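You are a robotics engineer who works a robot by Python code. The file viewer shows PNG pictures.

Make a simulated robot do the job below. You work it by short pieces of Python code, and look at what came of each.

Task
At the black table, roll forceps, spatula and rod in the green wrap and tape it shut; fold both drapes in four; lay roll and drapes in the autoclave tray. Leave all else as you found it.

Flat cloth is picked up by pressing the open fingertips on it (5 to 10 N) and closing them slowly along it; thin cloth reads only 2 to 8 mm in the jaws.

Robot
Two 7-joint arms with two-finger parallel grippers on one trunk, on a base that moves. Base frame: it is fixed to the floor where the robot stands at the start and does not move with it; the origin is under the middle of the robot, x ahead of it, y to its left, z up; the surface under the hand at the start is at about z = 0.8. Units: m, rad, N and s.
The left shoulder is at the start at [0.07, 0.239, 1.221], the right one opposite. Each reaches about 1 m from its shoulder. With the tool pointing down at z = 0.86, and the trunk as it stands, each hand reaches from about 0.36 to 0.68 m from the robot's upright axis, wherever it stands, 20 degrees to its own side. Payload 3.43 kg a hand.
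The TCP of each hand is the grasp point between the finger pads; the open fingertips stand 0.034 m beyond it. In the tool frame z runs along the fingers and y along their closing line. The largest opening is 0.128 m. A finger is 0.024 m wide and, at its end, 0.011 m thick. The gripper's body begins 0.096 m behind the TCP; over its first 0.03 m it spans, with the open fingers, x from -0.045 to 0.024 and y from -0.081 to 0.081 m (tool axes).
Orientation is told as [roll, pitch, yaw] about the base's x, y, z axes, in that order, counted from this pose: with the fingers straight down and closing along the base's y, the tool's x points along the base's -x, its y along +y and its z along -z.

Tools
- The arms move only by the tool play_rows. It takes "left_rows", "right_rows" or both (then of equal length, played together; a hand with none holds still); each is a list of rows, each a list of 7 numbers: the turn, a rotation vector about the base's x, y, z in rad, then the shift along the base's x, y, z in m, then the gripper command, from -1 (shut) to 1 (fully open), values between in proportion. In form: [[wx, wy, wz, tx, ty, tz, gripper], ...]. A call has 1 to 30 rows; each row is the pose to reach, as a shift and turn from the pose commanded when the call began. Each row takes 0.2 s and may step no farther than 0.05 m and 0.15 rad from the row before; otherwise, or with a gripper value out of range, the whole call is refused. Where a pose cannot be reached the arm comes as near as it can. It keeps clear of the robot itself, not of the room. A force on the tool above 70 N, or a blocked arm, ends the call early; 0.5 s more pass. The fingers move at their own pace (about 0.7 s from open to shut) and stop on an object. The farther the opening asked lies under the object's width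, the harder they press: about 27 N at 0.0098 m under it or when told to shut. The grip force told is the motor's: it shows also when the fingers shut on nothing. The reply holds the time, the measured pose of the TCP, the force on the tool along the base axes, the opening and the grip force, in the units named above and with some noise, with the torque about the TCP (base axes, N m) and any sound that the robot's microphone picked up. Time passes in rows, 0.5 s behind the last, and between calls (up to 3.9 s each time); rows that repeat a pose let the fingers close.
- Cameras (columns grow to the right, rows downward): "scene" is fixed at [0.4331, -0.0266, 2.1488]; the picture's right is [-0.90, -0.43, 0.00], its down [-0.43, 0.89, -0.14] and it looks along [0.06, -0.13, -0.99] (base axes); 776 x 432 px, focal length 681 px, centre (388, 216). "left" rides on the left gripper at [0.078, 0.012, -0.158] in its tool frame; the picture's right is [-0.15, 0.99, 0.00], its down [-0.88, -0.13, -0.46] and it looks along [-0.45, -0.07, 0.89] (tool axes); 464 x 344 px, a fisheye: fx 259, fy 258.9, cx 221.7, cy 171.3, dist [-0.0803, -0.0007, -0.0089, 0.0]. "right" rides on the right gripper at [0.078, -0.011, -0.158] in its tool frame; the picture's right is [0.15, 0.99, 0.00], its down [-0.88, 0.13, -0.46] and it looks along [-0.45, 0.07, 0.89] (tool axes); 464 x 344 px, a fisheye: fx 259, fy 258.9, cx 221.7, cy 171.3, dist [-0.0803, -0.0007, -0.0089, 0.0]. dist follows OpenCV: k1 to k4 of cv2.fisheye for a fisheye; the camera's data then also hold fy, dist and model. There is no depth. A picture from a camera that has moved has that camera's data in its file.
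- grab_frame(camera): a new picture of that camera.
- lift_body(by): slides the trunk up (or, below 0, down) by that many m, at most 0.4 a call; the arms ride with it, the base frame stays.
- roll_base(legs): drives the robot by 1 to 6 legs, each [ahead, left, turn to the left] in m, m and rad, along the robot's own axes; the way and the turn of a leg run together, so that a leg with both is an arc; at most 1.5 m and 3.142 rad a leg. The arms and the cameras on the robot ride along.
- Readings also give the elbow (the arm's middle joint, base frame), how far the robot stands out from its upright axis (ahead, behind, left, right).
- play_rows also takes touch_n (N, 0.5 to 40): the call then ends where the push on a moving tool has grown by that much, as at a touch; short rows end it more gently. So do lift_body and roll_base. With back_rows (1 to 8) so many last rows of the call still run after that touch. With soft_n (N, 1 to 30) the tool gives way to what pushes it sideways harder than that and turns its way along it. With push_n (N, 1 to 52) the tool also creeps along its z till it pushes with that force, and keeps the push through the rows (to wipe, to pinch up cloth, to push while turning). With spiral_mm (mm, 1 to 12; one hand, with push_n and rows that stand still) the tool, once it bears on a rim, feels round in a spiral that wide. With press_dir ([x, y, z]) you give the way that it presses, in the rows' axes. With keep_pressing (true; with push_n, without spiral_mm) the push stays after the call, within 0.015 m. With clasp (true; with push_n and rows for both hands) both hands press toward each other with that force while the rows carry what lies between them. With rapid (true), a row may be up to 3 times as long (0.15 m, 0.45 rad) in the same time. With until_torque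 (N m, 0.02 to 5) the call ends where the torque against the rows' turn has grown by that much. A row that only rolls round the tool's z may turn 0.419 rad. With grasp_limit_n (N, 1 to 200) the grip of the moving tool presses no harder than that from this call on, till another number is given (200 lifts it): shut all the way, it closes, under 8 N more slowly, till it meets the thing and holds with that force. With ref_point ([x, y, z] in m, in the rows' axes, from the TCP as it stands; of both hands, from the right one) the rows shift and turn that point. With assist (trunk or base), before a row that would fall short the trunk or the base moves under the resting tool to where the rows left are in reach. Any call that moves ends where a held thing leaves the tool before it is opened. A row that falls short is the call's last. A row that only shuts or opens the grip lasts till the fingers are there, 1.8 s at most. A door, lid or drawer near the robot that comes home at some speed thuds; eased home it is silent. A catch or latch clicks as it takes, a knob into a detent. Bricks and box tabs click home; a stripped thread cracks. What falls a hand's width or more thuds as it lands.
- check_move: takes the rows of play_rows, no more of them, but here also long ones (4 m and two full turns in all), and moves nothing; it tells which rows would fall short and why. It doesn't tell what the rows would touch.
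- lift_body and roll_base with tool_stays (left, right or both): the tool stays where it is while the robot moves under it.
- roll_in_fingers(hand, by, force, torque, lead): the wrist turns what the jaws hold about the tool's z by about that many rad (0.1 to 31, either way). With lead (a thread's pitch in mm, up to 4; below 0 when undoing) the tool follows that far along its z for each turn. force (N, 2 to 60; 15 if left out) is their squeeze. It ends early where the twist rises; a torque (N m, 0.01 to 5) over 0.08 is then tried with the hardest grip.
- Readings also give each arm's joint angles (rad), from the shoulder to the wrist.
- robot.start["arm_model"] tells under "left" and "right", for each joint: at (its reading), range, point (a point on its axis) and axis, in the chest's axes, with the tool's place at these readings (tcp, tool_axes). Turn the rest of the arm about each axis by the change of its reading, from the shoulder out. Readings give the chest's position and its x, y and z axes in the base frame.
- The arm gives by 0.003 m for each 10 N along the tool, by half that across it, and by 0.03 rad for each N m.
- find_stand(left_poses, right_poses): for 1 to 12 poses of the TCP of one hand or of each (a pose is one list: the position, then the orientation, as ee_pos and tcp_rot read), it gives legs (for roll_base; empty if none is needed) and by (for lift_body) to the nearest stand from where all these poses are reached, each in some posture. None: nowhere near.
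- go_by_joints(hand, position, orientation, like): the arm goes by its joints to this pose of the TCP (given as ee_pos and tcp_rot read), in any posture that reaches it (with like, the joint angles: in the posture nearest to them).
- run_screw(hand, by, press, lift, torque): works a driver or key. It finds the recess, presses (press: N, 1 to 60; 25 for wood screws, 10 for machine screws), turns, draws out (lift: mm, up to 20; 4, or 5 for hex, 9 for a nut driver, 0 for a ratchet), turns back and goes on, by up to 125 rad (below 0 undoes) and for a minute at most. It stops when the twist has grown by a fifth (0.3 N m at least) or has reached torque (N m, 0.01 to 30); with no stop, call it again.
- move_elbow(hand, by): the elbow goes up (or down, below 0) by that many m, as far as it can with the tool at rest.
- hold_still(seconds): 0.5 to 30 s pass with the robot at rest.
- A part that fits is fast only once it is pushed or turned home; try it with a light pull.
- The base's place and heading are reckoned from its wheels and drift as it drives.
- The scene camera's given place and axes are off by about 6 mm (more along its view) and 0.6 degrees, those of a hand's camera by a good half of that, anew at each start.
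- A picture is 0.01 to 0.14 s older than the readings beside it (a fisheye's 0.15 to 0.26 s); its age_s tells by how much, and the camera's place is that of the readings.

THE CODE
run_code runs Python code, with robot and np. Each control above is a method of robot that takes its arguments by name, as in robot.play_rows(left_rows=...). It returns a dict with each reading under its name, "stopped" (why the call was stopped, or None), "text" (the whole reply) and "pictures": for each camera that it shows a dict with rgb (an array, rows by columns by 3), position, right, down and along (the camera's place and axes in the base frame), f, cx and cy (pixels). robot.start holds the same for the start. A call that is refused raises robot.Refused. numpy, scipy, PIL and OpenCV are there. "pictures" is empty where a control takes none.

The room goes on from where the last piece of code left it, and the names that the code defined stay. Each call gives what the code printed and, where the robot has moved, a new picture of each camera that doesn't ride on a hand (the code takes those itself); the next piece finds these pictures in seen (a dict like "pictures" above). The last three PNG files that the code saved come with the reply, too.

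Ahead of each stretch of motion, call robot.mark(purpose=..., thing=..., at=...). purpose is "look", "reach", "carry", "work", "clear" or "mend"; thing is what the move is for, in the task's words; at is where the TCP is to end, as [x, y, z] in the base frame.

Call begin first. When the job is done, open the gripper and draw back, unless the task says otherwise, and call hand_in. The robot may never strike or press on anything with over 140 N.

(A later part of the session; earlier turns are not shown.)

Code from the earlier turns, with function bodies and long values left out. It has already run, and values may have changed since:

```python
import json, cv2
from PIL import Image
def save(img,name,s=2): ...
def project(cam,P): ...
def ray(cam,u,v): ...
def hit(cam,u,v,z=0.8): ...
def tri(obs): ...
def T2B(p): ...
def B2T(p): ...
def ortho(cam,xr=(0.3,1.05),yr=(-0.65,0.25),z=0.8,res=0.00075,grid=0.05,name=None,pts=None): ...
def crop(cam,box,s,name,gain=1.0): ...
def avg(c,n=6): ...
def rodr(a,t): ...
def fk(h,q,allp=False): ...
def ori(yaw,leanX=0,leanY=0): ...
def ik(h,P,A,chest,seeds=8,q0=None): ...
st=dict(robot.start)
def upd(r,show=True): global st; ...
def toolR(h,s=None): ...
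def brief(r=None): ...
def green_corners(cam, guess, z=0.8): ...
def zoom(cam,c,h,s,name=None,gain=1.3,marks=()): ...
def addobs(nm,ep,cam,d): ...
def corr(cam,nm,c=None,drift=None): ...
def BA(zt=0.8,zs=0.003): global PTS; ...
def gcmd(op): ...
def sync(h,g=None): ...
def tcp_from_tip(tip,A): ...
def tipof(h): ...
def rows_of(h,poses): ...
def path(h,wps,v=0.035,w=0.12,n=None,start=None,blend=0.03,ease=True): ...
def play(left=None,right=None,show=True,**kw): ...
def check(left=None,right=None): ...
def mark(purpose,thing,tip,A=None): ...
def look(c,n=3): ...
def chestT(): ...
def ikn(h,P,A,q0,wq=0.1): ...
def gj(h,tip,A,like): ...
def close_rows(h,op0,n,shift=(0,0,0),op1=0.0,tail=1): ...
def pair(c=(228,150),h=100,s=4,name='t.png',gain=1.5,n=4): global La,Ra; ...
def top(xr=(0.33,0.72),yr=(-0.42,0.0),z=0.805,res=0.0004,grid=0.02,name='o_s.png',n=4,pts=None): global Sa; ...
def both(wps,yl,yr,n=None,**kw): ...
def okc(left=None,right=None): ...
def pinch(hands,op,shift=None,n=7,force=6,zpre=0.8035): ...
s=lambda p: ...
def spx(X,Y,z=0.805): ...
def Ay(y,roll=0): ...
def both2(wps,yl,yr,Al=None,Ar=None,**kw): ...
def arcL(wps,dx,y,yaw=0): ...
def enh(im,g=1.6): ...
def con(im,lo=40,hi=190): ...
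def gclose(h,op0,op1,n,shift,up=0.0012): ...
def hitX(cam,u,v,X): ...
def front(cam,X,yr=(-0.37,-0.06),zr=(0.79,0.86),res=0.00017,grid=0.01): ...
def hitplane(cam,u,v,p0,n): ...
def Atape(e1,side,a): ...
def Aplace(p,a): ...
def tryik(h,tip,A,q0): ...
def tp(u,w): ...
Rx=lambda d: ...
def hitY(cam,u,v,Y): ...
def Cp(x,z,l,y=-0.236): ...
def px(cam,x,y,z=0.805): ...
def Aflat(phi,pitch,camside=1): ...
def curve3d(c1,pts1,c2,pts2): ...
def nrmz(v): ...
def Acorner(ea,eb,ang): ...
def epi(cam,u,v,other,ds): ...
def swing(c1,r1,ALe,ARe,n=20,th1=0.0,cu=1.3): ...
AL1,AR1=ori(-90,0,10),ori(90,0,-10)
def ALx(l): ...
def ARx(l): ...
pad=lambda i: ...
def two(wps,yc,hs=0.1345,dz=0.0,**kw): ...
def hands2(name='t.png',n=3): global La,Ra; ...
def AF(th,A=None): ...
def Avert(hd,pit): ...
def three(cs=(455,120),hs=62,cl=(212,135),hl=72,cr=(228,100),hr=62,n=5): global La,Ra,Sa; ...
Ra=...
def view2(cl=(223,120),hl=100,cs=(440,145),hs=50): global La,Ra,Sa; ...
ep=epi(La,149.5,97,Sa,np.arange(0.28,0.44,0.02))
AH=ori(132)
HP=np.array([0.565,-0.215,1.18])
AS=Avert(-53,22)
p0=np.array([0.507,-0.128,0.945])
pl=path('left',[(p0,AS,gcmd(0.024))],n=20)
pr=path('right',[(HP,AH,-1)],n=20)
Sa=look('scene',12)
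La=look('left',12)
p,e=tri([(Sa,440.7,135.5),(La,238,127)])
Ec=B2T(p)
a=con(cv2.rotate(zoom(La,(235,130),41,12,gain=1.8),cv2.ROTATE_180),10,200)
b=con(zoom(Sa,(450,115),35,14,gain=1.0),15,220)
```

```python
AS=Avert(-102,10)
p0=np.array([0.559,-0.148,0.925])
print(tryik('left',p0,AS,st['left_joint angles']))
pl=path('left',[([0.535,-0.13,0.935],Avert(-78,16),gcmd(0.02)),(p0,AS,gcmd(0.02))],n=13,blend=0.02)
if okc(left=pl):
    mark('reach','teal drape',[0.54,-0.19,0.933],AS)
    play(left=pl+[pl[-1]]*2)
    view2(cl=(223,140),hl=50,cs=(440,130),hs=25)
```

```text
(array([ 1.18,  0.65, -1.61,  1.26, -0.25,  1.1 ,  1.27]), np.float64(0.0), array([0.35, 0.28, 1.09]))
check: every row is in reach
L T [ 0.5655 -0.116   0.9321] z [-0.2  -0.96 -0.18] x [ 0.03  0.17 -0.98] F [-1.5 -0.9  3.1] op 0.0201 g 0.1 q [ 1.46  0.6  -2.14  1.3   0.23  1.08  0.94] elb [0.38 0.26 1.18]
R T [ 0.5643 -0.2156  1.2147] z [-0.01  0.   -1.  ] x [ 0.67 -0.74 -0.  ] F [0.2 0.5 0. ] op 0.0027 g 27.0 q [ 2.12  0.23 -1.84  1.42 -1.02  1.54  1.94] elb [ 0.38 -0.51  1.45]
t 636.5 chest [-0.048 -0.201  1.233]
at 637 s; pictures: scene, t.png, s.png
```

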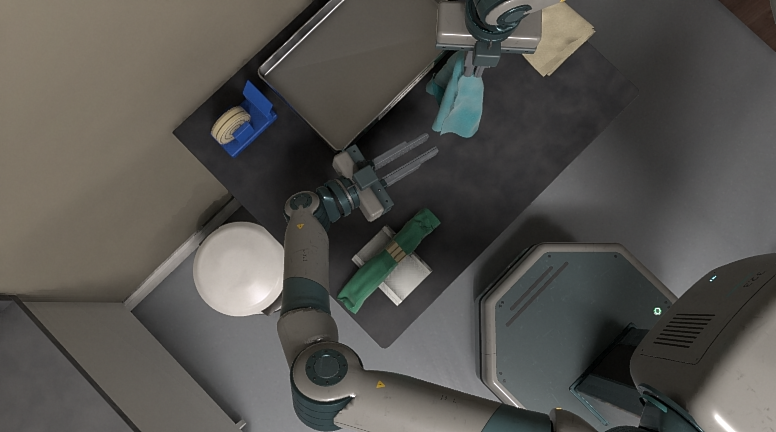

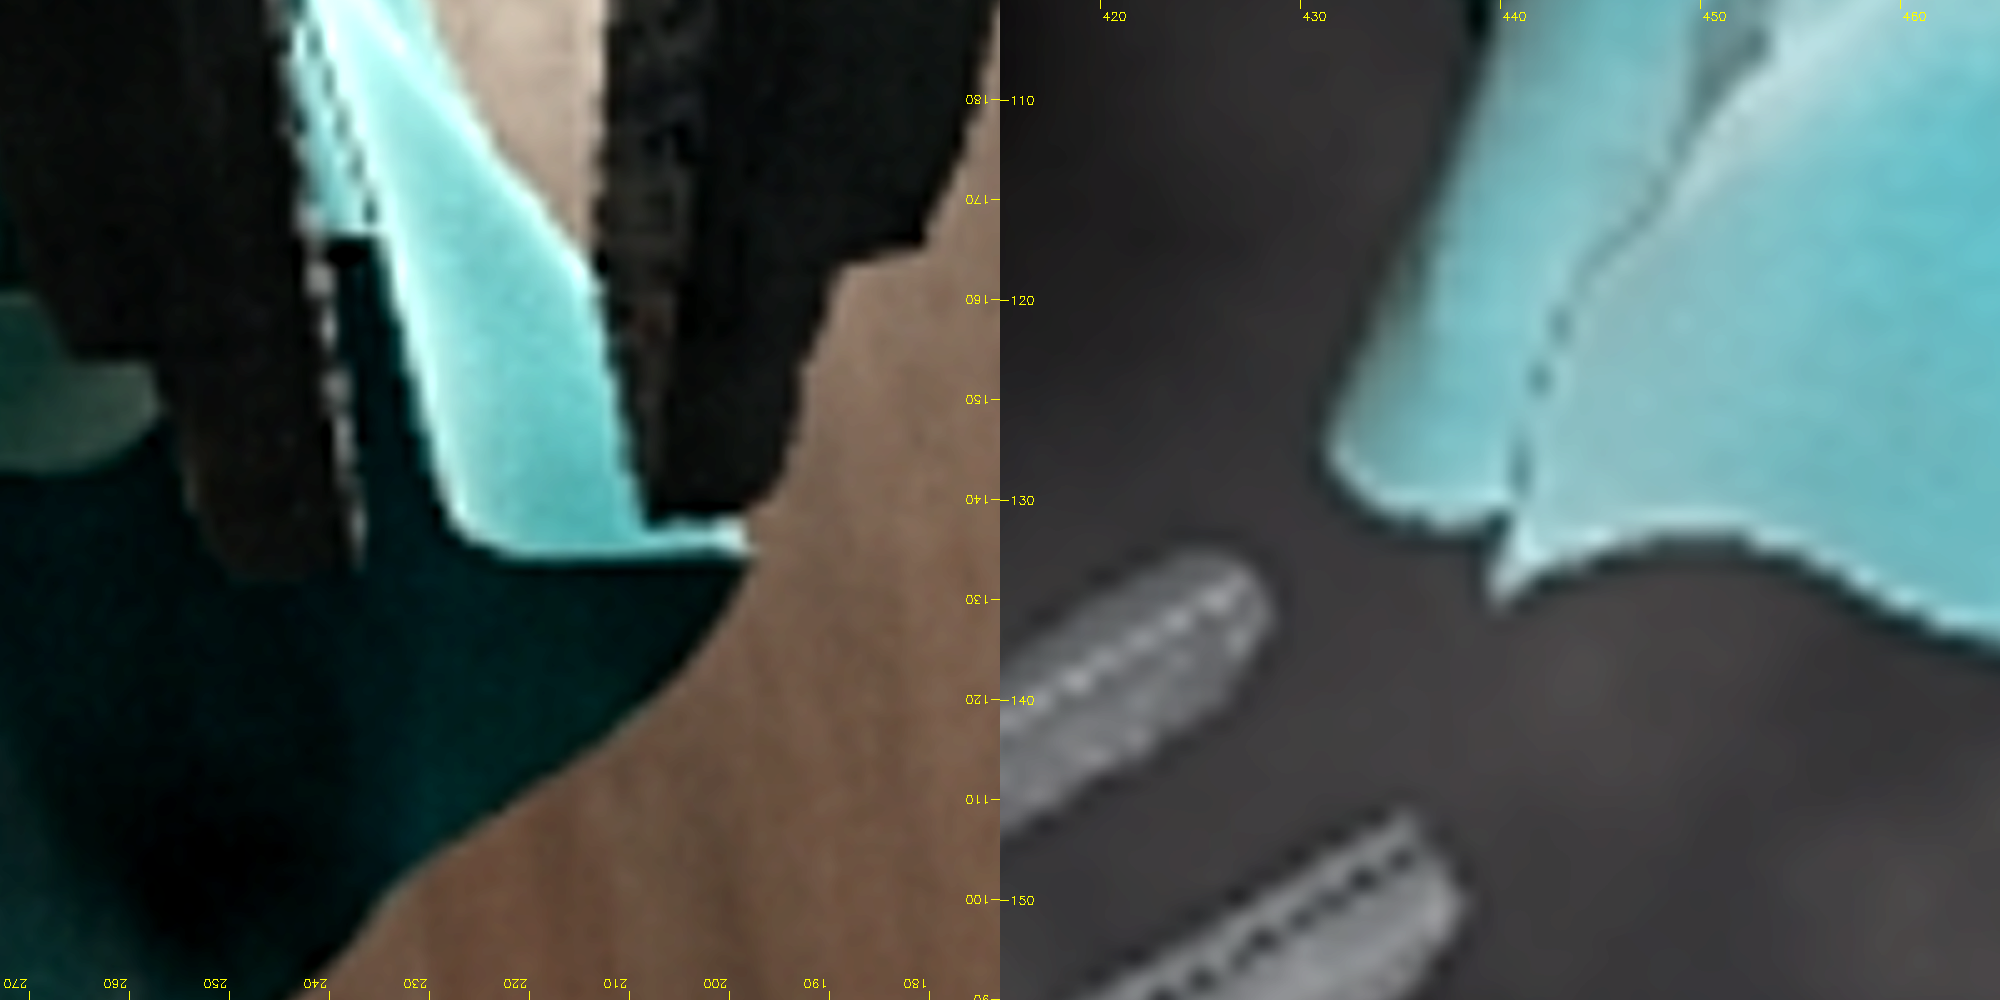

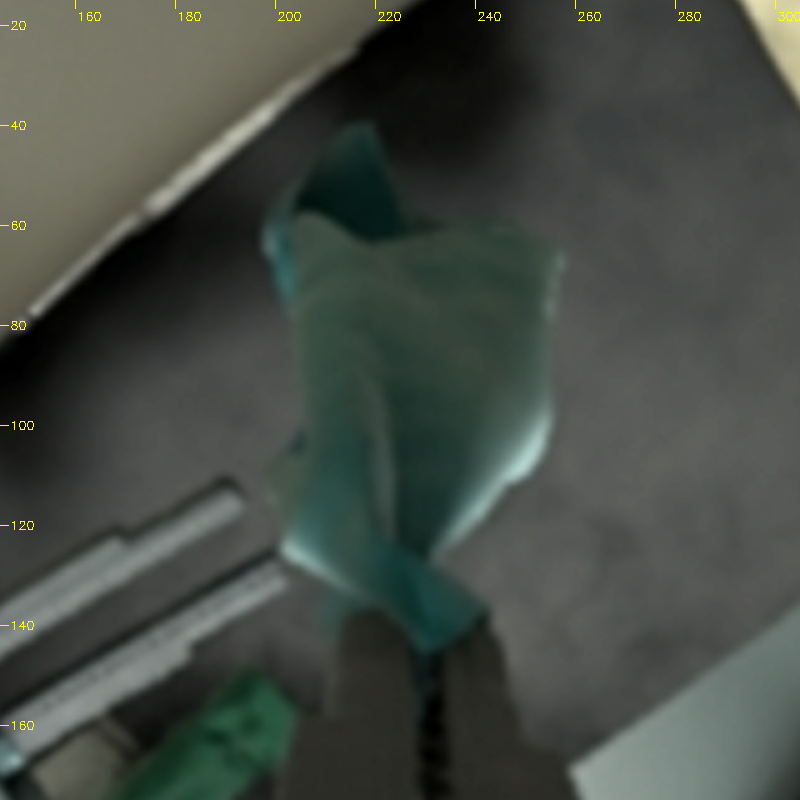

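```python
p,e=tri([(Sa,439.7,135.3),(La,227.8,138)]);Ec=B2T(p);print('E',Ec.round(4),e)
print(curve3d(Sa,[(442,133.7),(446,132.5),(450,132),(455,132.8)],La,[(227.8,138),(224,135),(220,134),(210,134),(198,135)]))
print(curve3d(La,[(241,166),(238,166),(235,166)],Sa,[(431.5,128),(434,131),(437,131.5),(440,130.5),(446,127),(452,124)]))
print(tipof('left'))
```

```text
E [ 0.5557 -0.1705  0.9223] [array([-0., -0.]), array([-0.1, -0. ])]
[[ 0.5546 -0.1755  0.9232  0.    ]
 [ 0.5512 -0.1825  0.9227  0.    ]
 [ 0.5467 -0.1887  0.9218  0.    ]
 [ 0.5392 -0.1944  0.9215  0.    ]]
[[ 0.5655 -0.1633  0.9458  0.    ]
 [ 0.5625 -0.1653  0.9462  0.    ]
 [ 0.5587 -0.1707  0.9476  0.    ]]
[ 0.55858524 -0.14873917  0.92608716]
at 637 s; pictures: none, as the robot has not moved
```

```python
pg=np.array([0.5495,-0.1905,0.927])
pl=path('left',[(pg,AS,gcmd(0.02))],n=7)
play(left=pl+[pl[-1]]*2,show=False)
La=look('left',4);Sa=look('scene',4)
a=np.hstack([con(cv2.rotate(zoom(La,(223,150),45,8,gain=1.4),cv2.ROTATE_180),10,190),con(zoom(Sa,(440,130),20,18,gain=1.0),15,190)])
Image.fromarray(a).save('t.png');brief()
```

```text
L T [ 0.5561 -0.1588  0.9338] z [-0.2  -0.96 -0.18] x [ 0.03  0.17 -0.98] F [-1.3 -0.6  2.9] op 0.0201 g 0.1 q [ 1.45  0.56 -2.12  1.36  0.24  0.98  0.95] elb [0.39 0.25 1.17]
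R T [ 0.5645 -0.2157  1.2146] z [-0.01  0.   -1.  ] x [ 0.67 -0.74 -0.  ] F [ 0.2  0.4 -0.2] op 0.0027 g 26.4 q [ 2.12  0.23 -1.84  1.42 -1.02  1.54  1.94] elb [ 0.38 -0.51  1.45]
t 638.6 chest [-0.048 -0.201  1.233]
at 639 s; pictures: scene, t.png
```

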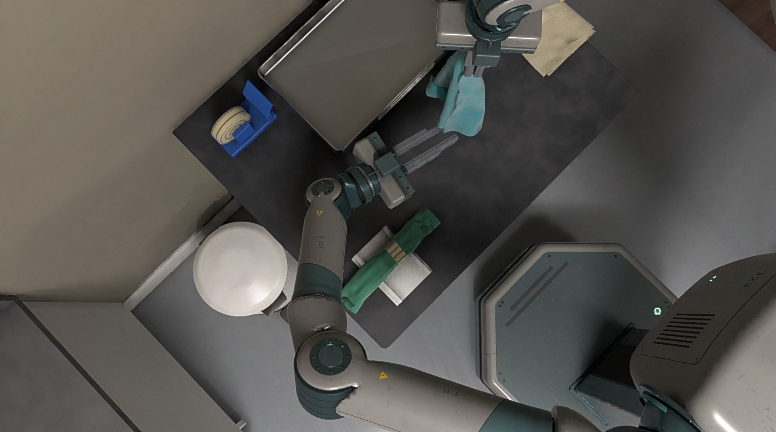

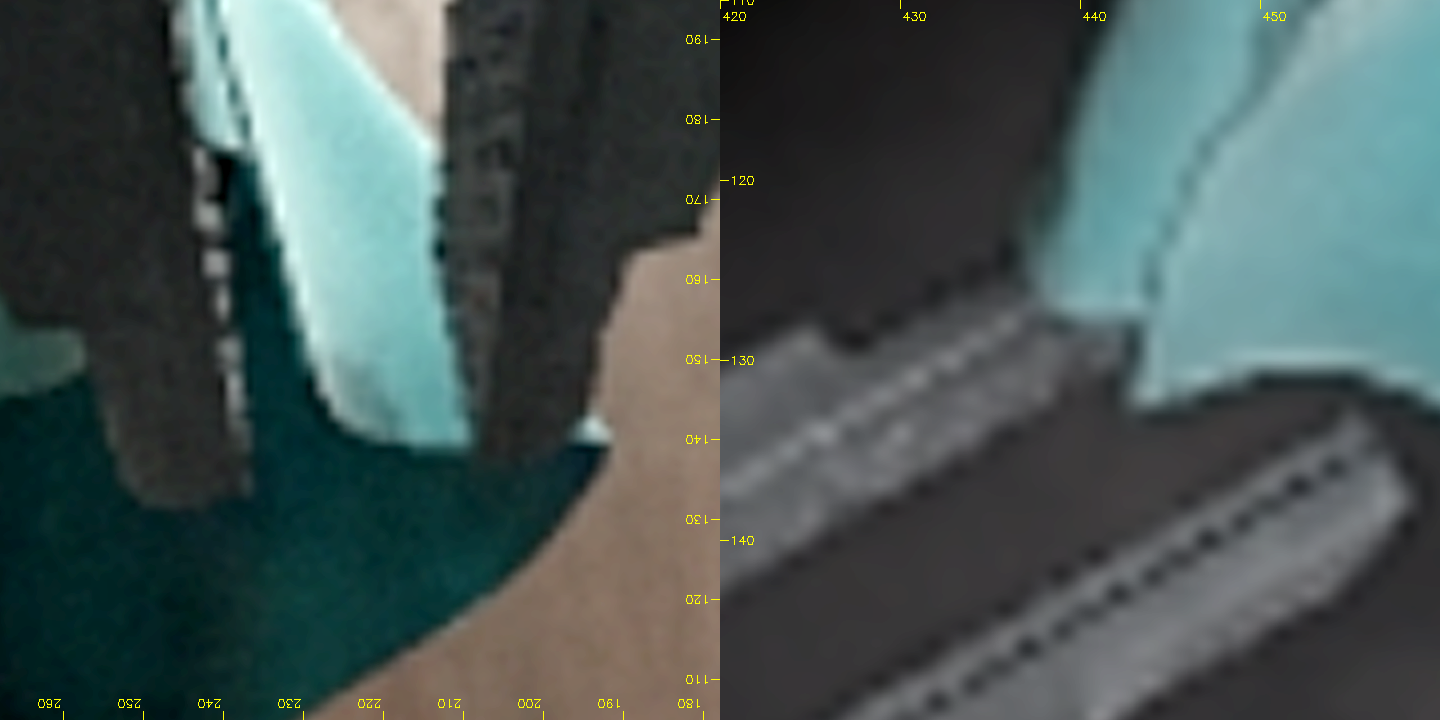

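```python
pg2=pg+AS[:,2]*0.006+[-0.002,0,-0.0035]
pl=path('left',[(pg2,AS,gcmd(0.018))],n=3,ease=False)
pl+=[(pl[-1][0],AS,gcmd(0.009)),(pl[-1][0],AS,-1),(pl[-1][0],AS,-1)]
play(left=pl)
La=look('left',4);Sa=look('scene',4)
a=np.hstack([con(cv2.rotate(zoom(La,(223,150),45,8,gain=1.4),cv2.ROTATE_180),10,190),con(zoom(Sa,(445,125),20,18,gain=1.0),15,190)])
Image.fromarray(a).save('t.png')
```

```text
L T [ 0.5528 -0.1642  0.9293] z [-0.2  -0.97 -0.17] x [ 0.04  0.17 -0.99] F [-0.8 -0.4  3.1] op 0.0019 g 12.6 q [ 1.44  0.56 -2.1   1.36  0.24  0.96  0.93] elb [0.38 0.24 1.17]
R T [ 0.5645 -0.2157  1.2145] z [-0.01  0.   -1.  ] x [ 0.67 -0.74 -0.  ] F [ 0.1  0.6 -0.1] op 0.0027 g 26.7 q [ 2.12  0.23 -1.84  1.42 -1.02  1.54  1.94] elb [ 0.38 -0.51  1.45]
t 645.0 chest [-0.048 -0.202  1.233]
at 645 s; pictures: scene, t.png
```

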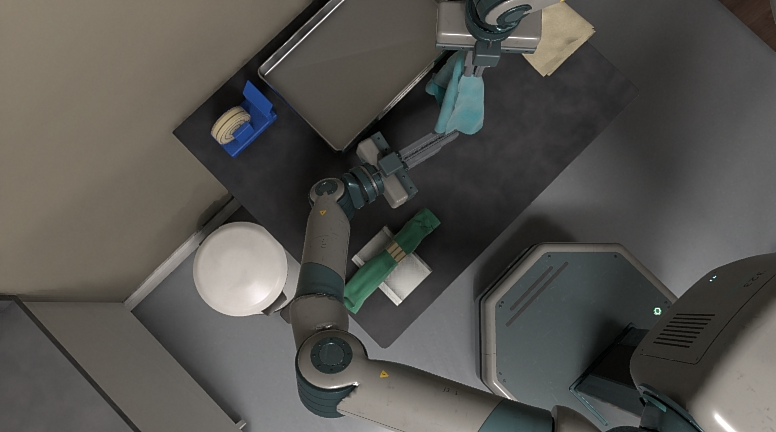

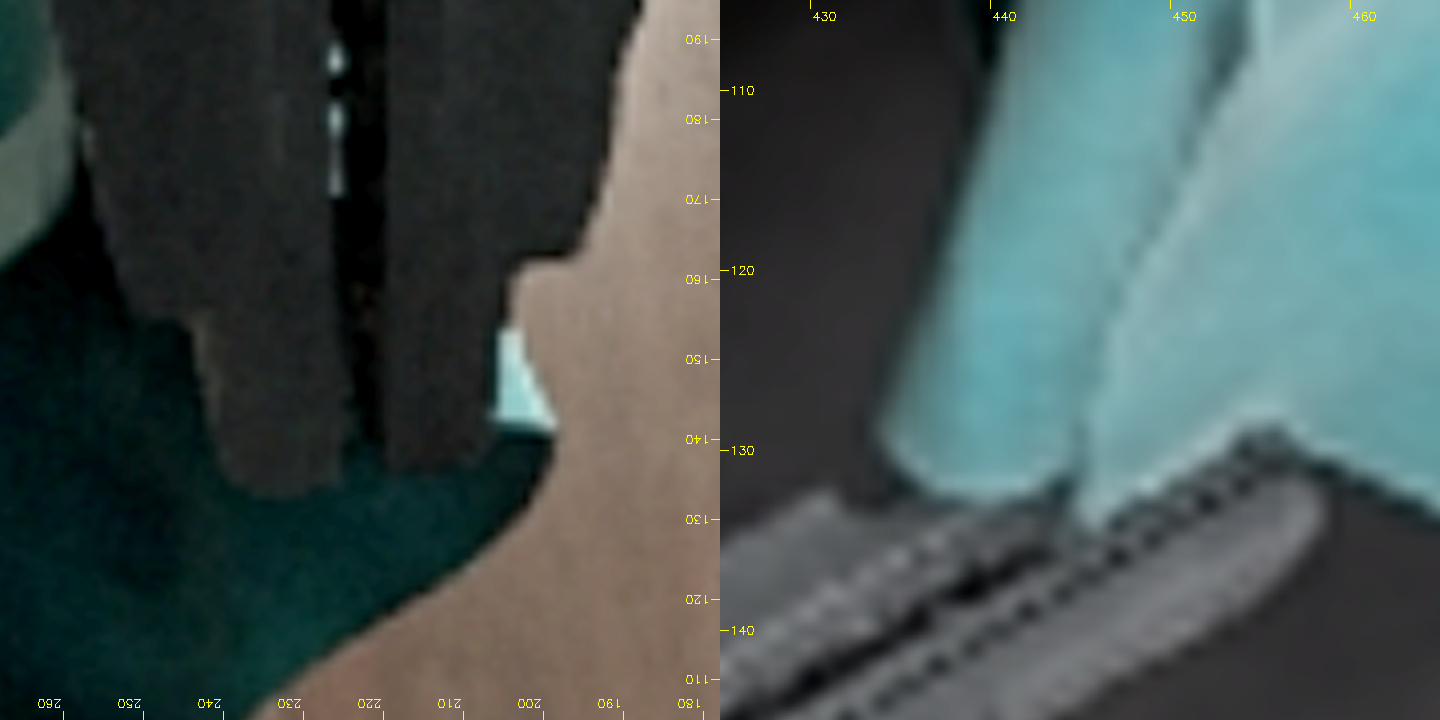

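```python
ARe=ori(90,0,-65)
pl,pr=swing([0.54,-0.27,1.15],0.248,AL1,ARe,n=24)
q=st['right_joint angles']
for i in (5,11,17,23):
    a=ikn('right',pr[i][0],pr[i][1],np.array(q));q=a[0];print(a[0].round(2),round(a[1],4),a[2].round(2))
if okc(pl,pr):
    mark('work','teal drape',[0.54,-0.146,1.15],AL1)
    play(pl+[pl[-1]]*3,pr)
    hands2();Sa=look('scene',5);zoom(Sa,(480,95),100,5,name='s.png')
```

```text
[ 2.11  0.39 -1.82  1.46 -0.95  1.49  1.95] 0.0 [ 0.38 -0.57  1.44]
[ 2.02  0.67 -1.73  1.54 -0.84  1.42  1.98] 0.0 [ 0.34 -0.68  1.39]
[ 1.82  0.97 -1.6   1.62 -0.67  1.26  1.98] 0.0 [ 0.28 -0.77  1.3 ]
[ 1.59  1.1  -1.52  1.7  -0.53  1.06  1.92] 0.0 [ 0.25 -0.8   1.24]
check: every row is in reach
L T [ 0.5403 -0.1403  1.1848] z [ 0.   -0.17 -0.98] x [ 0.    0.98 -0.17] F [-0.3 -0.6 -0.4] op 0.0019 g 13.0 q [ 2.37  0.3  -2.28  1.66 -0.68  1.07  2.44] elb [0.32 0.14 1.52]
R T [ 0.5392 -0.4248  1.1644] z [-0.    0.91 -0.42] x [ 0.   -0.42 -0.91] F [ 0.7  0.4 -0.3] op 0.0027 g 27.2 q [ 1.7   1.1  -1.66  1.72 -0.47  1.02  1.87] elb [ 0.24 -0.81  1.26]
t 651.4 chest [-0.049 -0.204  1.234]
at 653 s; pictures: scene, t.png, s.png
```

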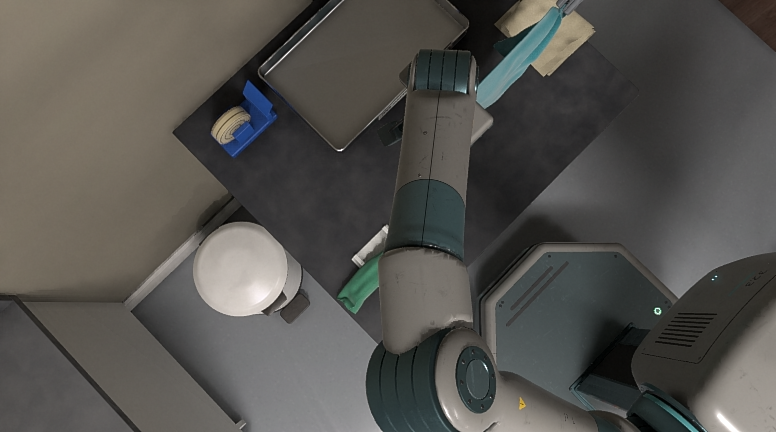

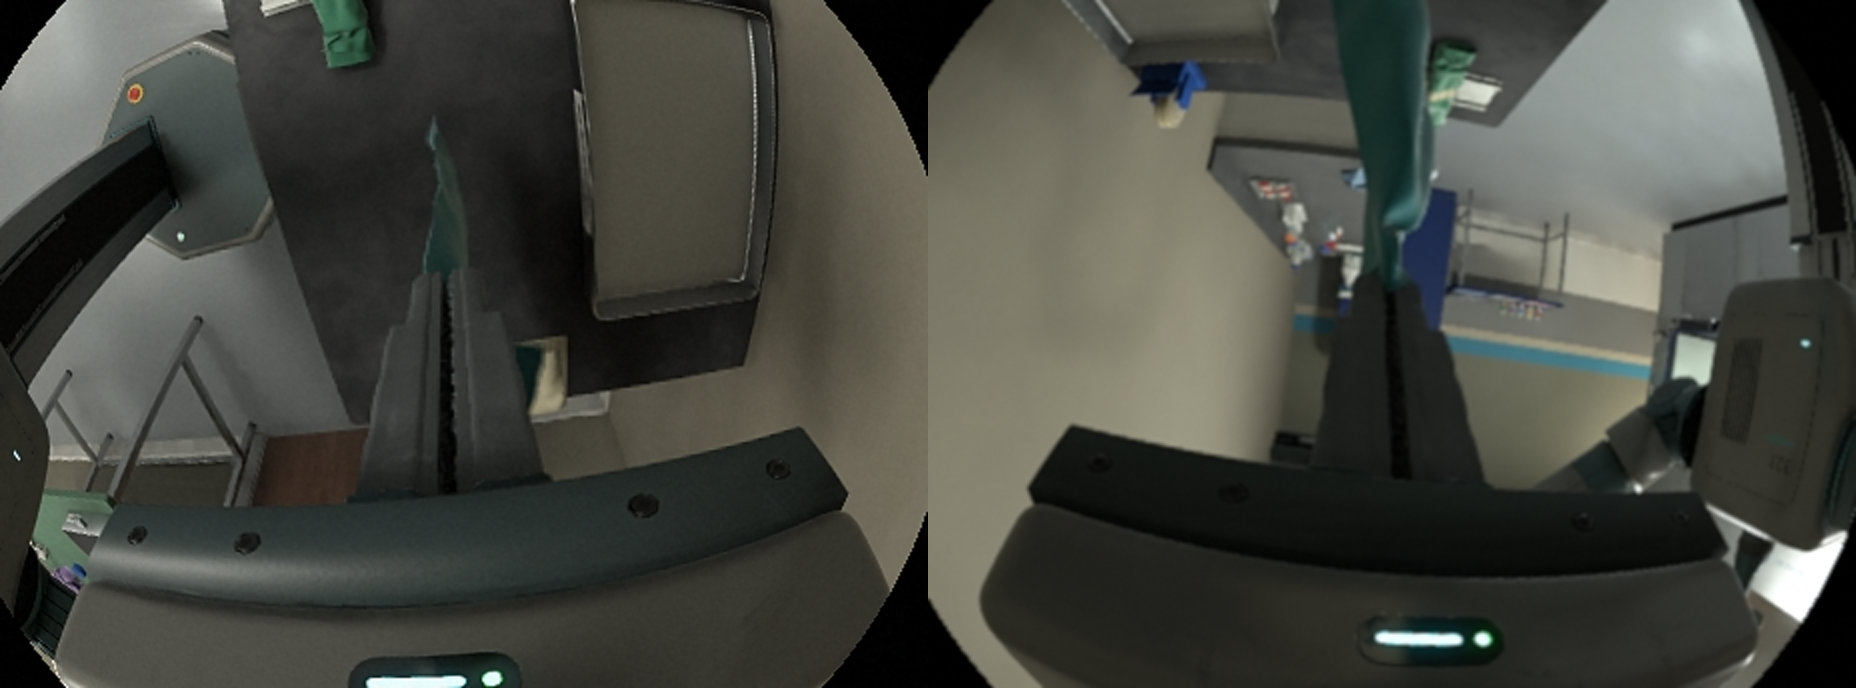

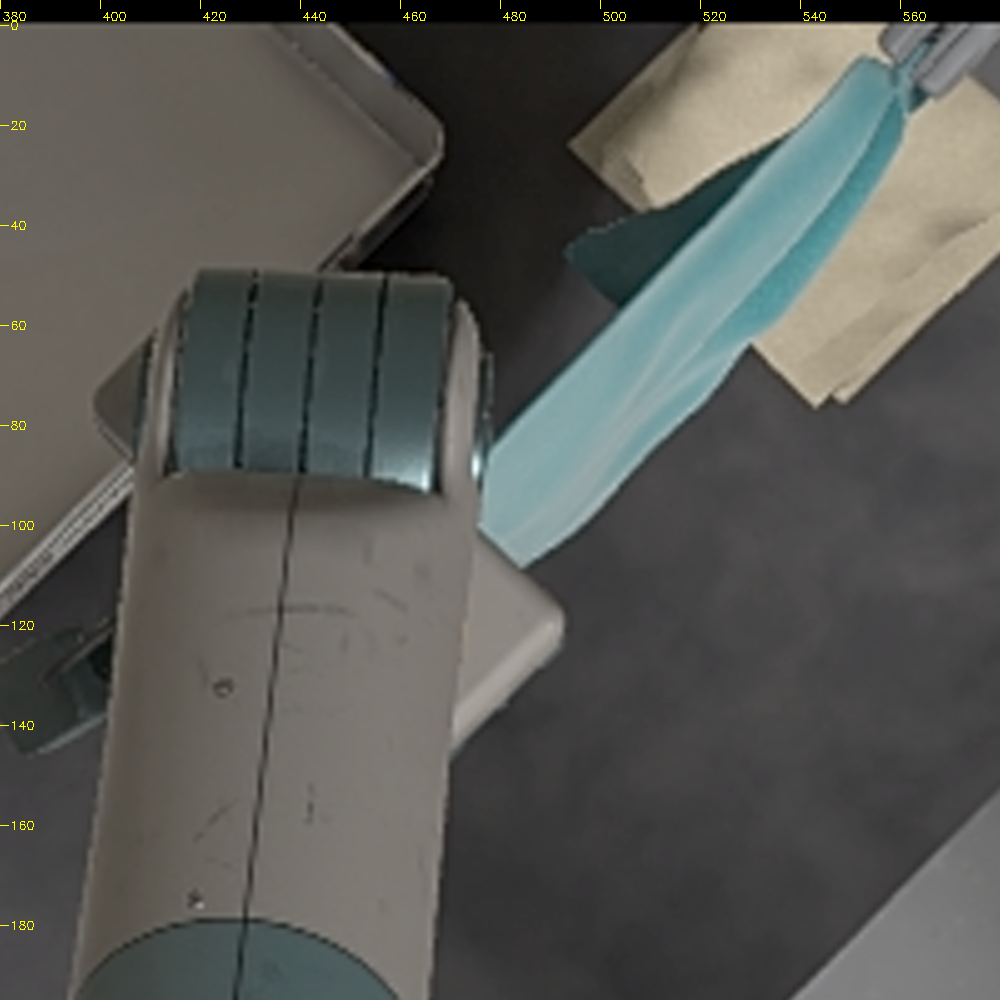

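```python
t=tipof('right')
pr=path('right',[(t+[0,-0.03,0],None,-1)],n=12,ease=False)
play(right=pr,touch_n=3)
print(np.linalg.norm(tipof('left')-tipof('right')))
Sa=look('scene',8);La=look('left',5);Ra=look('right',8)
Image.fromarray(np.hstack([con(cv2.rotate(zoom(Ra,(228,75),80,6,gain=1.5),cv2.ROTATE_180),10,190),con(zoom(Sa,(525,55),60,8,gain=1.2),10,200)])).save('t.png')
zoom(La,(235,130),80,6,name='s.png',gain=1.6)
```

```text
STOPPED: stopped in row 6 (right hand): the force on the tool changed by as much as was asked; the commanded pose now lies on the row's line, as far along as the tool got
L T [ 0.5402 -0.1412  1.1845] z [ 0.   -0.17 -0.98] x [ 0.    0.98 -0.17] F [-0.2 -2.3 -0.6] op 0.0019 g 12.7 q [ 2.37  0.3  -2.28  1.66 -0.68  1.07  2.44] elb [0.32 0.14 1.52]
R T [ 0.5397 -0.4343  1.1649] z [-0.    0.91 -0.42] x [ 0.   -0.42 -0.91] F [ 0.8  2.2 -0.3] op 0.0027 g 27.0 q [ 1.69  1.11 -1.65  1.7  -0.46  1.04  1.86] elb [ 0.24 -0.81  1.26]
t 655.1 chest [-0.049 -0.204  1.234]
0.2563261852788159
at 656 s; pictures: scene, t.png, s.png
```

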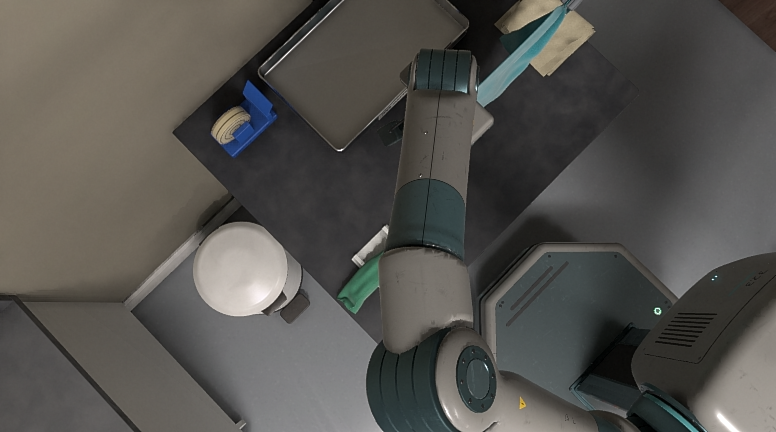

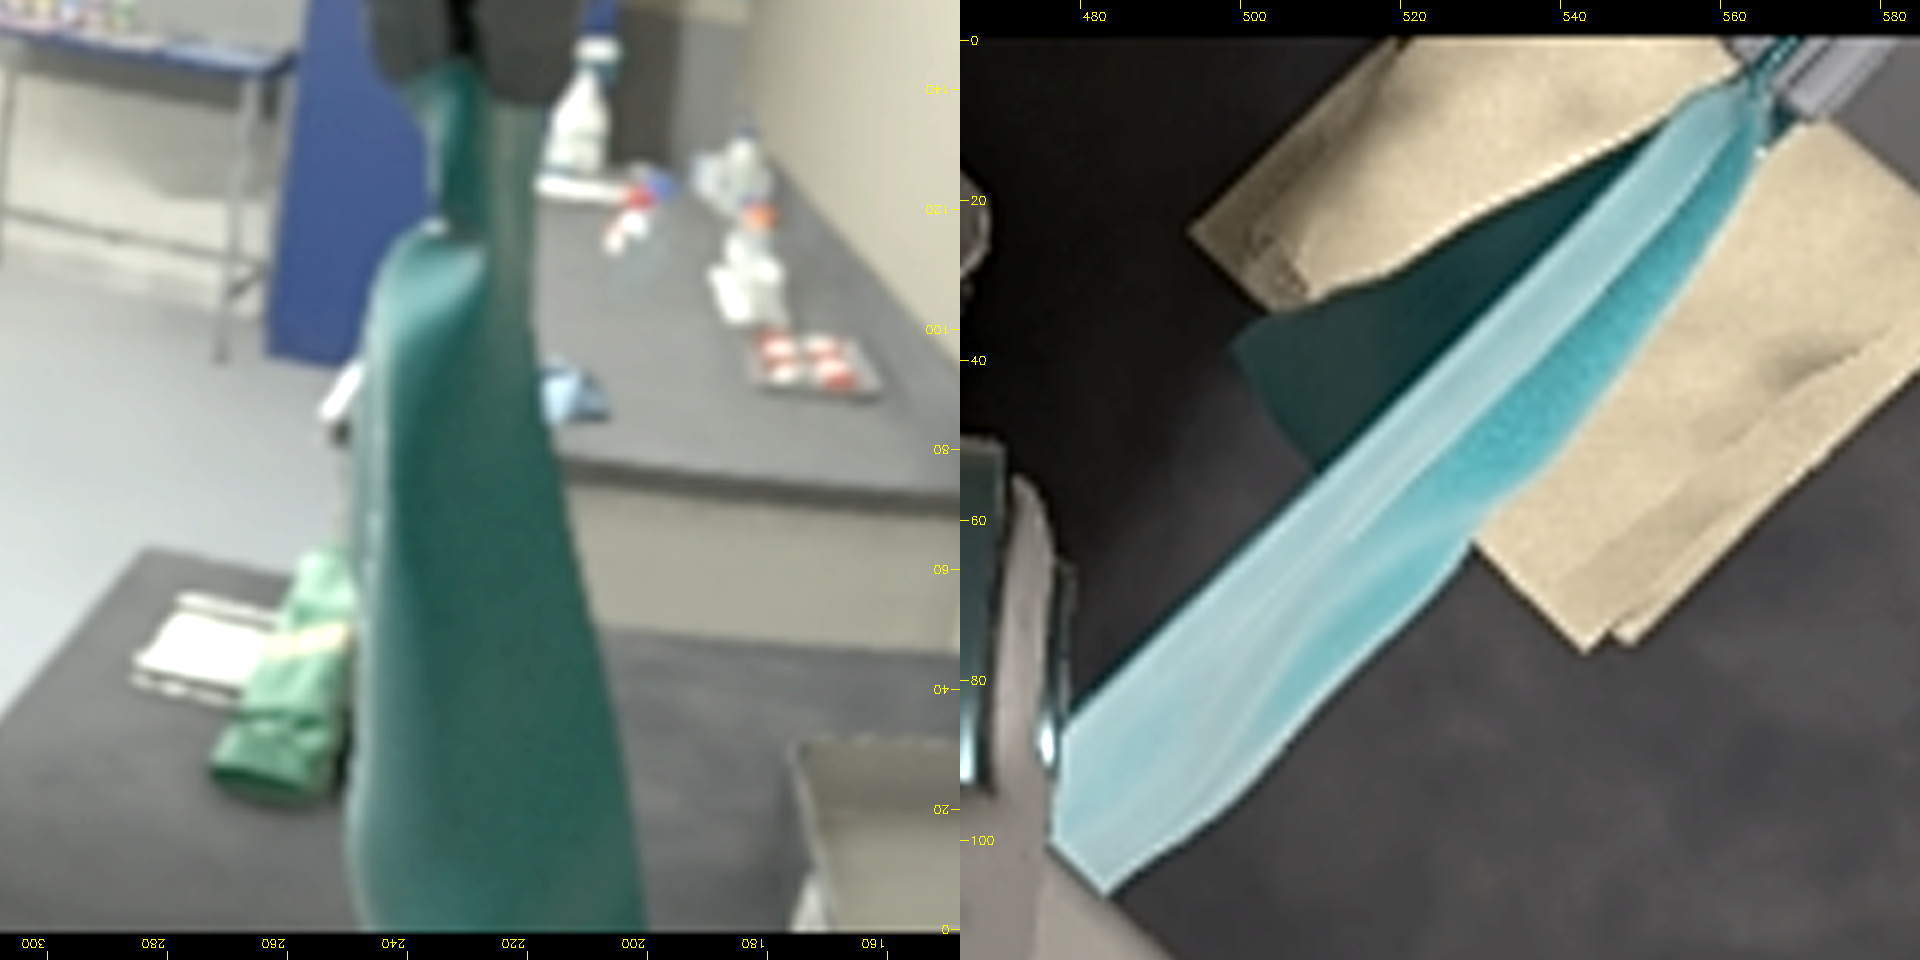

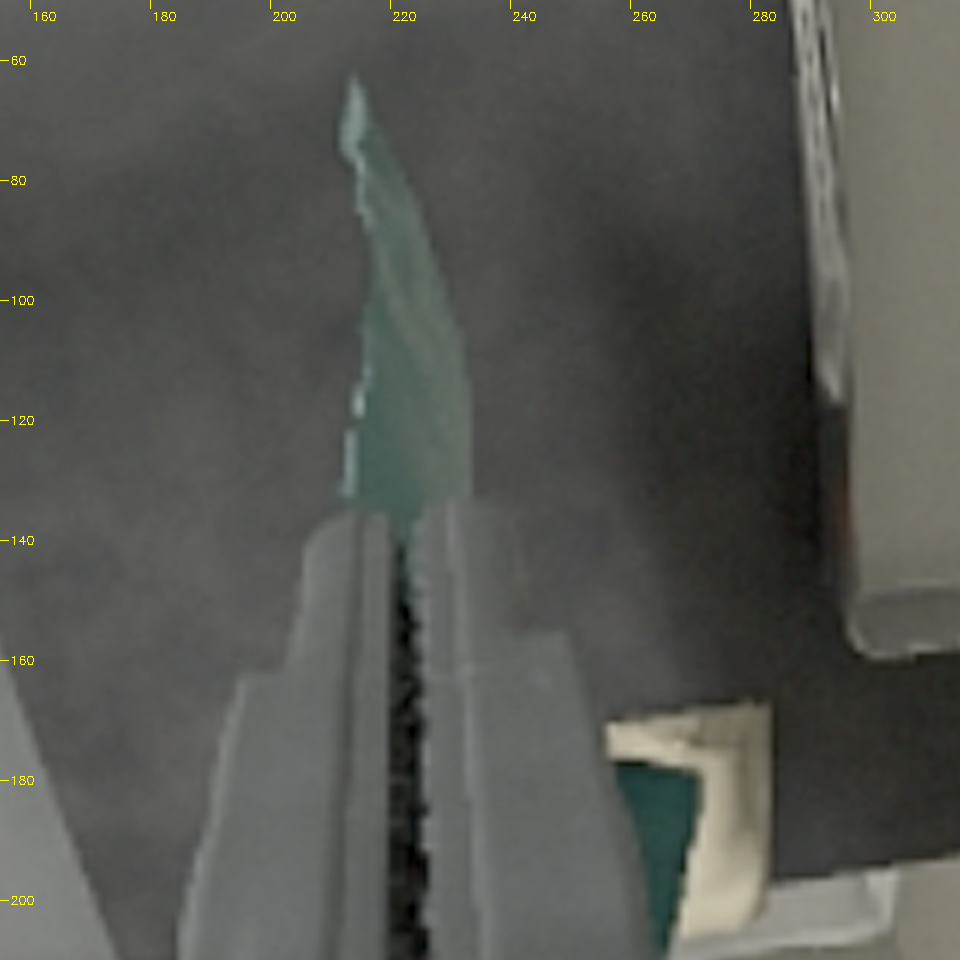

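```python
p,e=tri([(Sa,499,38),(La,272,178)]);print('D',B2T(p).round(4),e)
print(curve3d(Sa,[(499,38),(508,33),(518,29.5),(535,21),(553,10)],Ra,[(200,0),(207,45),(215,80),(219,100),(218,135)]))
print(curve3d(Sa,[(564,14),(558,28),(548,42),(538,54),(530,61)],Ra,[(240,117),(246,100),(249,70),(249,40),(250,15),(247,0)]))
for z in(0.85,0.87,0.89): print(z,B2T(hit(La,214,62,z)).round(3),[B2T(hit(Sa,u,v,z)).round(3) for u,v in[(529,63),(522,71),(500,94),(483,107),(510,54)]])
print(tipof('left'),tipof('right'))
```

```text
D [ 0.6134 -0.3932  0.9007] [array([0.2, 0.2]), array([ 0.2, -0. ])]
[[ 0.5965 -0.362   0.9758  4.2   ]
 [ 0.5923 -0.3763  0.9859  2.5   ]
 [ 0.5838 -0.3846  1.0075  0.    ]
 [ 0.5648 -0.3885  1.069   0.    ]
 [ 0.5519 -0.4038  1.1092  0.4   ]]
[[ 0.5331 -0.406   1.1203  0.    ]
 [ 0.5292 -0.4016  1.0802  1.2   ]
 [ 0.5257 -0.3769  1.0701  1.6   ]
 [ 0.5233 -0.3535  1.0621  1.    ]
 [ 0.5205 -0.3247  1.0872  0.    ]]
0.85 [ 0.529 -0.145  0.85 ] [array([ 0.544, -0.42 ,  0.85 ]), array([ 0.542, -0.398,  0.85 ]), array([ 0.54 , -0.333,  0.85 ]), array([ 0.545, -0.29 ,  0.85 ]), array([ 0.583, -0.406,  0.85 ])]
0.87 [ 0.53 -0.14  0.87] [array([ 0.542, -0.411,  0.87 ]), array([ 0.54, -0.39,  0.87]), array([ 0.538, -0.326,  0.87 ]), array([ 0.543, -0.283,  0.87 ]), array([ 0.581, -0.398,  0.87 ])]
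0.89 [ 0.531 -0.136  0.89 ] [array([ 0.54 , -0.403,  0.89 ]), array([ 0.538, -0.382,  0.89 ]), array([ 0.536, -0.319,  0.89 ]), array([ 0.541, -0.277,  0.89 ]), array([ 0.578, -0.39 ,  0.89 ])]
[ 0.54021336 -0.14708838  1.15101936] [ 0.53964074 -0.40341373  1.15070213]
at 656 s; pictures: none, as the robot has not moved
```

```python
SP=0.2545
def RY(l): return rodr([0,1,0],np.radians(l))
def twoT(W,**kw):
    """W: x, y of right tip, z, lean left, heading right, roll right, grip"""
    pl=path('left',[([x,y+SP,z],ALx(l),-1) for x,y,z,l,hd,ro in W],**kw);kw=dict(kw);kw['n']=len(pl)
    st_=kw.pop('start',None)
    pr=path('right',[([x,y,z],RY(ro)@Avert(hd,25),-1) for x,y,z,l,hd,ro in W],**kw)
    return pl,pr
W=[(0.42,-0.54,1.15,0,80,0),(0.315,-0.615,1.11,0,75,0),(0.315,-0.615,1.035,0,75,0),(0.365,-0.60,1.025,0,75,0),(0.41,-0.545,1.025,0,80,0),(0.465,-0.535,1.015,0,85,0),(0.49,-0.535,0.945,-5,90,-5),(0.44,-0.535,0.915,-20,90,-35),(0.39,-0.535,0.865,-30,90,-55),(0.36,-0.535,0.82,-35,90,-65)]
ql=st['left_joint angles'];qr=st['right_joint angles']
for x,y,z,l,hd,ro in W:
    a=tryik('left',[x,y+SP,z],ALx(l),ql);b=tryik('right',[x,y,z],RY(ro)@Avert(hd,25),qr);ql=a[0];qr=b[0];print(a[0],a[1],a[2],'|',b[0],b[1],b[2])
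pl,pr=twoT(W,n=30);okc(pl,pr)
```

```text
[ 2.49  0.05 -2.18  1.83 -0.57  0.88  2.72] 0.0 [0.29 0.04 1.56] | [ 1.54  1.58 -1.46  1.93 -0.5   1.13  1.89] 0.0 [ 0.05 -0.87  1.24]
[ 2.66 -0.2  -2.16  1.97 -0.33  0.62  2.76] 0.0 [ 0.22 -0.07  1.59] | [ 1.34  1.9  -1.45  2.01 -0.4   1.18  1.62] 0.0 [-0.08 -0.86  1.26]
[ 2.6  -0.32 -2.25  2.02 -0.31  0.42  2.72] 0.0 [ 0.24 -0.12  1.57] | [ 1.12  1.87 -1.5   1.98 -0.33  1.07  1.35] 0.0 [-0.06 -0.86  1.28]
[ 2.49 -0.26 -2.32  1.95 -0.42  0.47  2.72] 0.0 [ 0.28 -0.09  1.55] | [ 1.01  1.75 -1.38  1.93 -0.33  1.01  1.39] 0.0 [-0.01 -0.87  1.26]
[ 2.42 -0.12 -2.38  1.95 -0.56  0.52  2.7 ] 0.0 [ 0.31 -0.03  1.54] | [ 1.    1.58 -1.27  1.91 -0.45  0.99  1.55] 0.0 [ 0.05 -0.87  1.23]
[ 2.27 -0.02 -2.33  1.81 -0.74  0.67  2.74] 0.0 [0.36 0.01 1.49] | [ 1.05  1.39 -1.24  1.72 -0.52  1.12  1.59] 0.0 [ 0.12 -0.86  1.19]
[ 2.2  -0.12 -2.46  1.81 -0.9   0.47  2.85] 0.0 [ 0.37 -0.03  1.46] | [ 0.97  1.26 -1.25  1.54 -0.54  1.18  1.36] 0.0 [ 0.16 -0.84  1.15]
[ 2.36 -0.37 -2.57  1.97 -0.9   0.21  3.  ] 0.0186 [ 0.31 -0.13  1.49] | [ 0.67  1.43 -1.19  1.77 -0.3   0.85  0.58] 0.0 [ 0.09 -0.86  1.17]
[ 2.3  -0.4  -2.57  2.01 -0.93  0.17  3.  ] 0.0376 [ 0.32 -0.14  1.47] | [ 0.36  1.45 -1.15  1.79  0.05  0.8  -0.22] 0.0 [ 0.06 -0.86  1.16]
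[ 2.18 -0.4  -2.57  1.97 -1.    0.22  3.  ] 0.0494 [ 0.35 -0.14  1.43] | [ 0.18  1.38 -1.11  1.72  0.17  0.87 -0.6 ] 0.0 [ 0.06 -0.86  1.13]
check: left hand would fall short: row 23, 24, 25, 26, 27, 28, 29, 30 (row 23: joint 3, 7 at its end (1 is at the shoulder); short by 0.032 m and 0.122 rad; another posture of the arm reaches the last pose; with assist the robot looks for a place from which the rows are in reach)
at 656 s; pictures: scene
```

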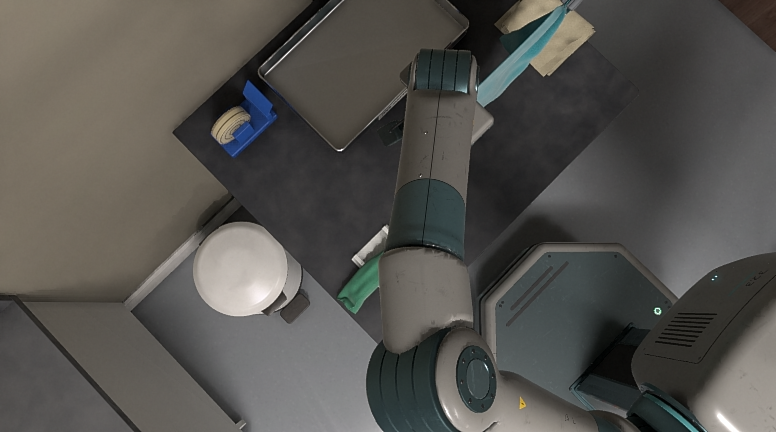

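```python
def twoT(W,**kw):
    pl=path('left',[([x,y+SP,z],Al,-1) for x,y,z,Al,hd,ro in W],**kw);kw=dict(kw);kw['n']=len(pl)
    pr=path('right',[([x,y,z],RY(ro)@Avert(hd,25),-1) for x,y,z,Al,hd,ro in W],**kw)
    return pl,pr
def mkW(ls,ly,yaws):
    return [(x,y,z,RY(l)@ori(yw,0,ly),hd,ro) for (x,y,z,_,hd,ro),l,yw in zip(W,ls,yaws)]
variants={'yaw':([0,0,0,0,0,0,-5,-15,-20,-25],10,[-80]*5+[-75,-70,-65,-65,-65]),
 'ly30':([0,0,0,0,0,0,-5,-20,-30,-35],30,[-90]*10),
 'early':([-10,-30,-35,-35,-30,-25,-25,-30,-35,-40],10,[-90]*10),
 'early30':([-10,-25,-30,-30,-25,-20,-20,-30,-35,-40],25,[-90]*10)}
for k,v in variants.items():
    WW=mkW(*v);print(k);ql=st['left_joint angles']
    pl,pr=twoT(WW,n=30)
    for i in range(30):
        a=ikn('left',pl[i][0],pl[i][1],np.array(ql));ql=a[0]
        if i%4==1: print('  ',a[0].round(2),round(a[1],4),a[2].round(2))
    okc(pl,pr)
```

```text
yaw
   [ 2.2   0.38 -2.01  1.66 -0.91  1.22  2.64] 0.0 [0.35 0.17 1.46]
   [ 2.4   0.2  -2.18  1.78 -0.69  0.99  2.76] 0.0 [0.32 0.1  1.53]
   [ 2.63 -0.1  -2.27  1.91 -0.31  0.72  2.78] 0.0 [ 0.24 -0.03  1.59]
   [ 2.65 -0.32 -2.27  2.01 -0.16  0.45  2.76] 0.0 [ 0.22 -0.12  1.58]
   [ 2.45 -0.17 -2.43  1.93 -0.39  0.49  2.73] 0.0 [ 0.3  -0.05  1.54]
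   [ 2.29 -0.23 -2.57  1.86 -0.61  0.32  3.  ] 0.0016 [ 0.34 -0.07  1.49]
   [ 2.32 -0.4  -2.57  2.05 -0.45  0.08  3.  ] 0.0465 [ 0.32 -0.14  1.48]
   [ 2.24 -0.4  -2.57  2.05 -0.48  0.06  3.  ] 0.0592 [ 0.34 -0.14  1.45]
check: left hand would fall short: row 15, 22, 23, 24, 25, 26, 27, 28, 29, 30 (row 15: the arm would meet the robot's body; short by 0.015 m and 0.0 rad; another posture of the arm reaches the last pose; with assist the robot looks for a place from which the rows are in reach)
ly30
   [ 2.19  0.4  -2.    1.67 -0.91  1.21  2.63] 0.0 [0.35 0.18 1.46]
   [ 2.32  0.35 -2.12  1.87 -0.74  0.86  2.66] 0.0 [0.33 0.16 1.5 ]
   [ 2.55  0.1  -2.28  2.11 -0.26  0.34  2.44] 0.0 [0.27 0.06 1.58]
   [ 2.49 -0.12 -2.31  2.22  0.34  0.03  1.92] 0.0 [ 0.29 -0.04  1.56]
   [ 2.33  0.07 -2.45  2.07 -0.26  0.19  2.23] 0.0 [0.34 0.05 1.51]
   [ 2.17  0.01 -2.57  2.   -1.22  0.    3.  ] 0.0036 [0.38 0.03 1.45]
   [ 1.06  0.4  -1.67  2.37  0.38 -1.37  0.26] 0.0 [0.37 0.18 1.03]
   [ 0.71  0.4  -1.52  2.37  0.13 -1.45 -0.  ] 0.0 [0.28 0.18 0.93]
check: left hand would fall short: row 22, 23, 24, 25, 26, 27, 28, 29, 30 (row 22: joint 3, 7 at its end (1 is at the shoulder); short by 0.01 m and 0.052 rad; another posture of the arm reaches the last pose; with assist the robot looks for a place from which the rows are in reach)
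early
   [ 2.2   0.39 -2.01  1.67 -0.92  1.22  2.64] 0.0 [0.35 0.18 1.46]
   [ 2.42  0.21 -2.16  1.86 -0.82  0.92  2.77] 0.0 [0.31 0.1  1.54]
   [ 2.89 -0.24 -2.3   2.11 -0.45  0.36  2.79] 0.0 [ 0.14 -0.09  1.63]
   [ 2.97 -0.4  -2.22  2.24 -0.56  0.11  3.  ] 0.0336 [ 0.1  -0.15  1.61]
   [ 2.74 -0.4  -2.51  2.18 -0.77  0.02  3.  ] 0.0162 [ 0.19 -0.15  1.58]
   [ 2.39 -0.33 -2.57  1.93 -0.96  0.25  3.  ] 0.019 [ 0.31 -0.12  1.51]
   [ 2.29 -0.4  -2.57  2.   -0.96  0.18  3.  ] 0.045 [ 0.33 -0.14  1.47]
   [ 2.18 -0.4  -2.57  1.97 -1.02  0.22  3.  ] 0.0549 [ 0.35 -0.14  1.43]
check: left hand would fall short: row 11, 12, 13, 14, 15, 16, 17, 18, 19, 20, 21, 22, 23, 24, 25, 26, 27, 28, 29, 30 (row 11: joint 1, 7 at its end (1 is at the shoulder); short by 0.008 m and 0.017 rad; another posture of the arm reaches the last pose; with assist the robot looks for a place from which the rows are in reach)
early30
   [ 2.2   0.4  -2.    1.68 -0.92  1.21  2.63] 0.0 [0.35 0.18 1.46]
   [ 2.4   0.31 -2.16  1.92 -0.82  0.8   2.72] 0.0 [0.31 0.14 1.53]
   [ 2.81 -0.11 -2.38  2.24 -0.04  0.09  2.26] 0.0 [ 0.18 -0.03  1.63]
   [ 1.93 -0.05 -1.7   2.43  1.03 -1.33  0.95] 0.0 [ 0.42 -0.01  1.38]
   [ 1.71  0.29 -1.67  2.34  1.03 -1.24  0.5 ] 0.0 [0.43 0.13 1.29]
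   [ 1.42  0.38 -1.6   2.15  0.96 -1.22  0.19] 0.0 [0.42 0.17 1.17]
   [ 1.1   0.31 -1.76  2.38  0.29 -1.54  0.34] 0.0 [0.38 0.14 1.04]
   [ 0.54  0.32 -1.42  2.37 -0.04 -1.59 -0.18] 0.0 [0.23 0.15 0.88]
check: left hand would fall short: row 13 (row 13: the arm would meet the robot's body; short by 0.024 m and 0.035 rad; another posture of the arm reaches the last pose; with assist the robot looks for a place from which the rows are in reach)
at 656 s; pictures: scene
```

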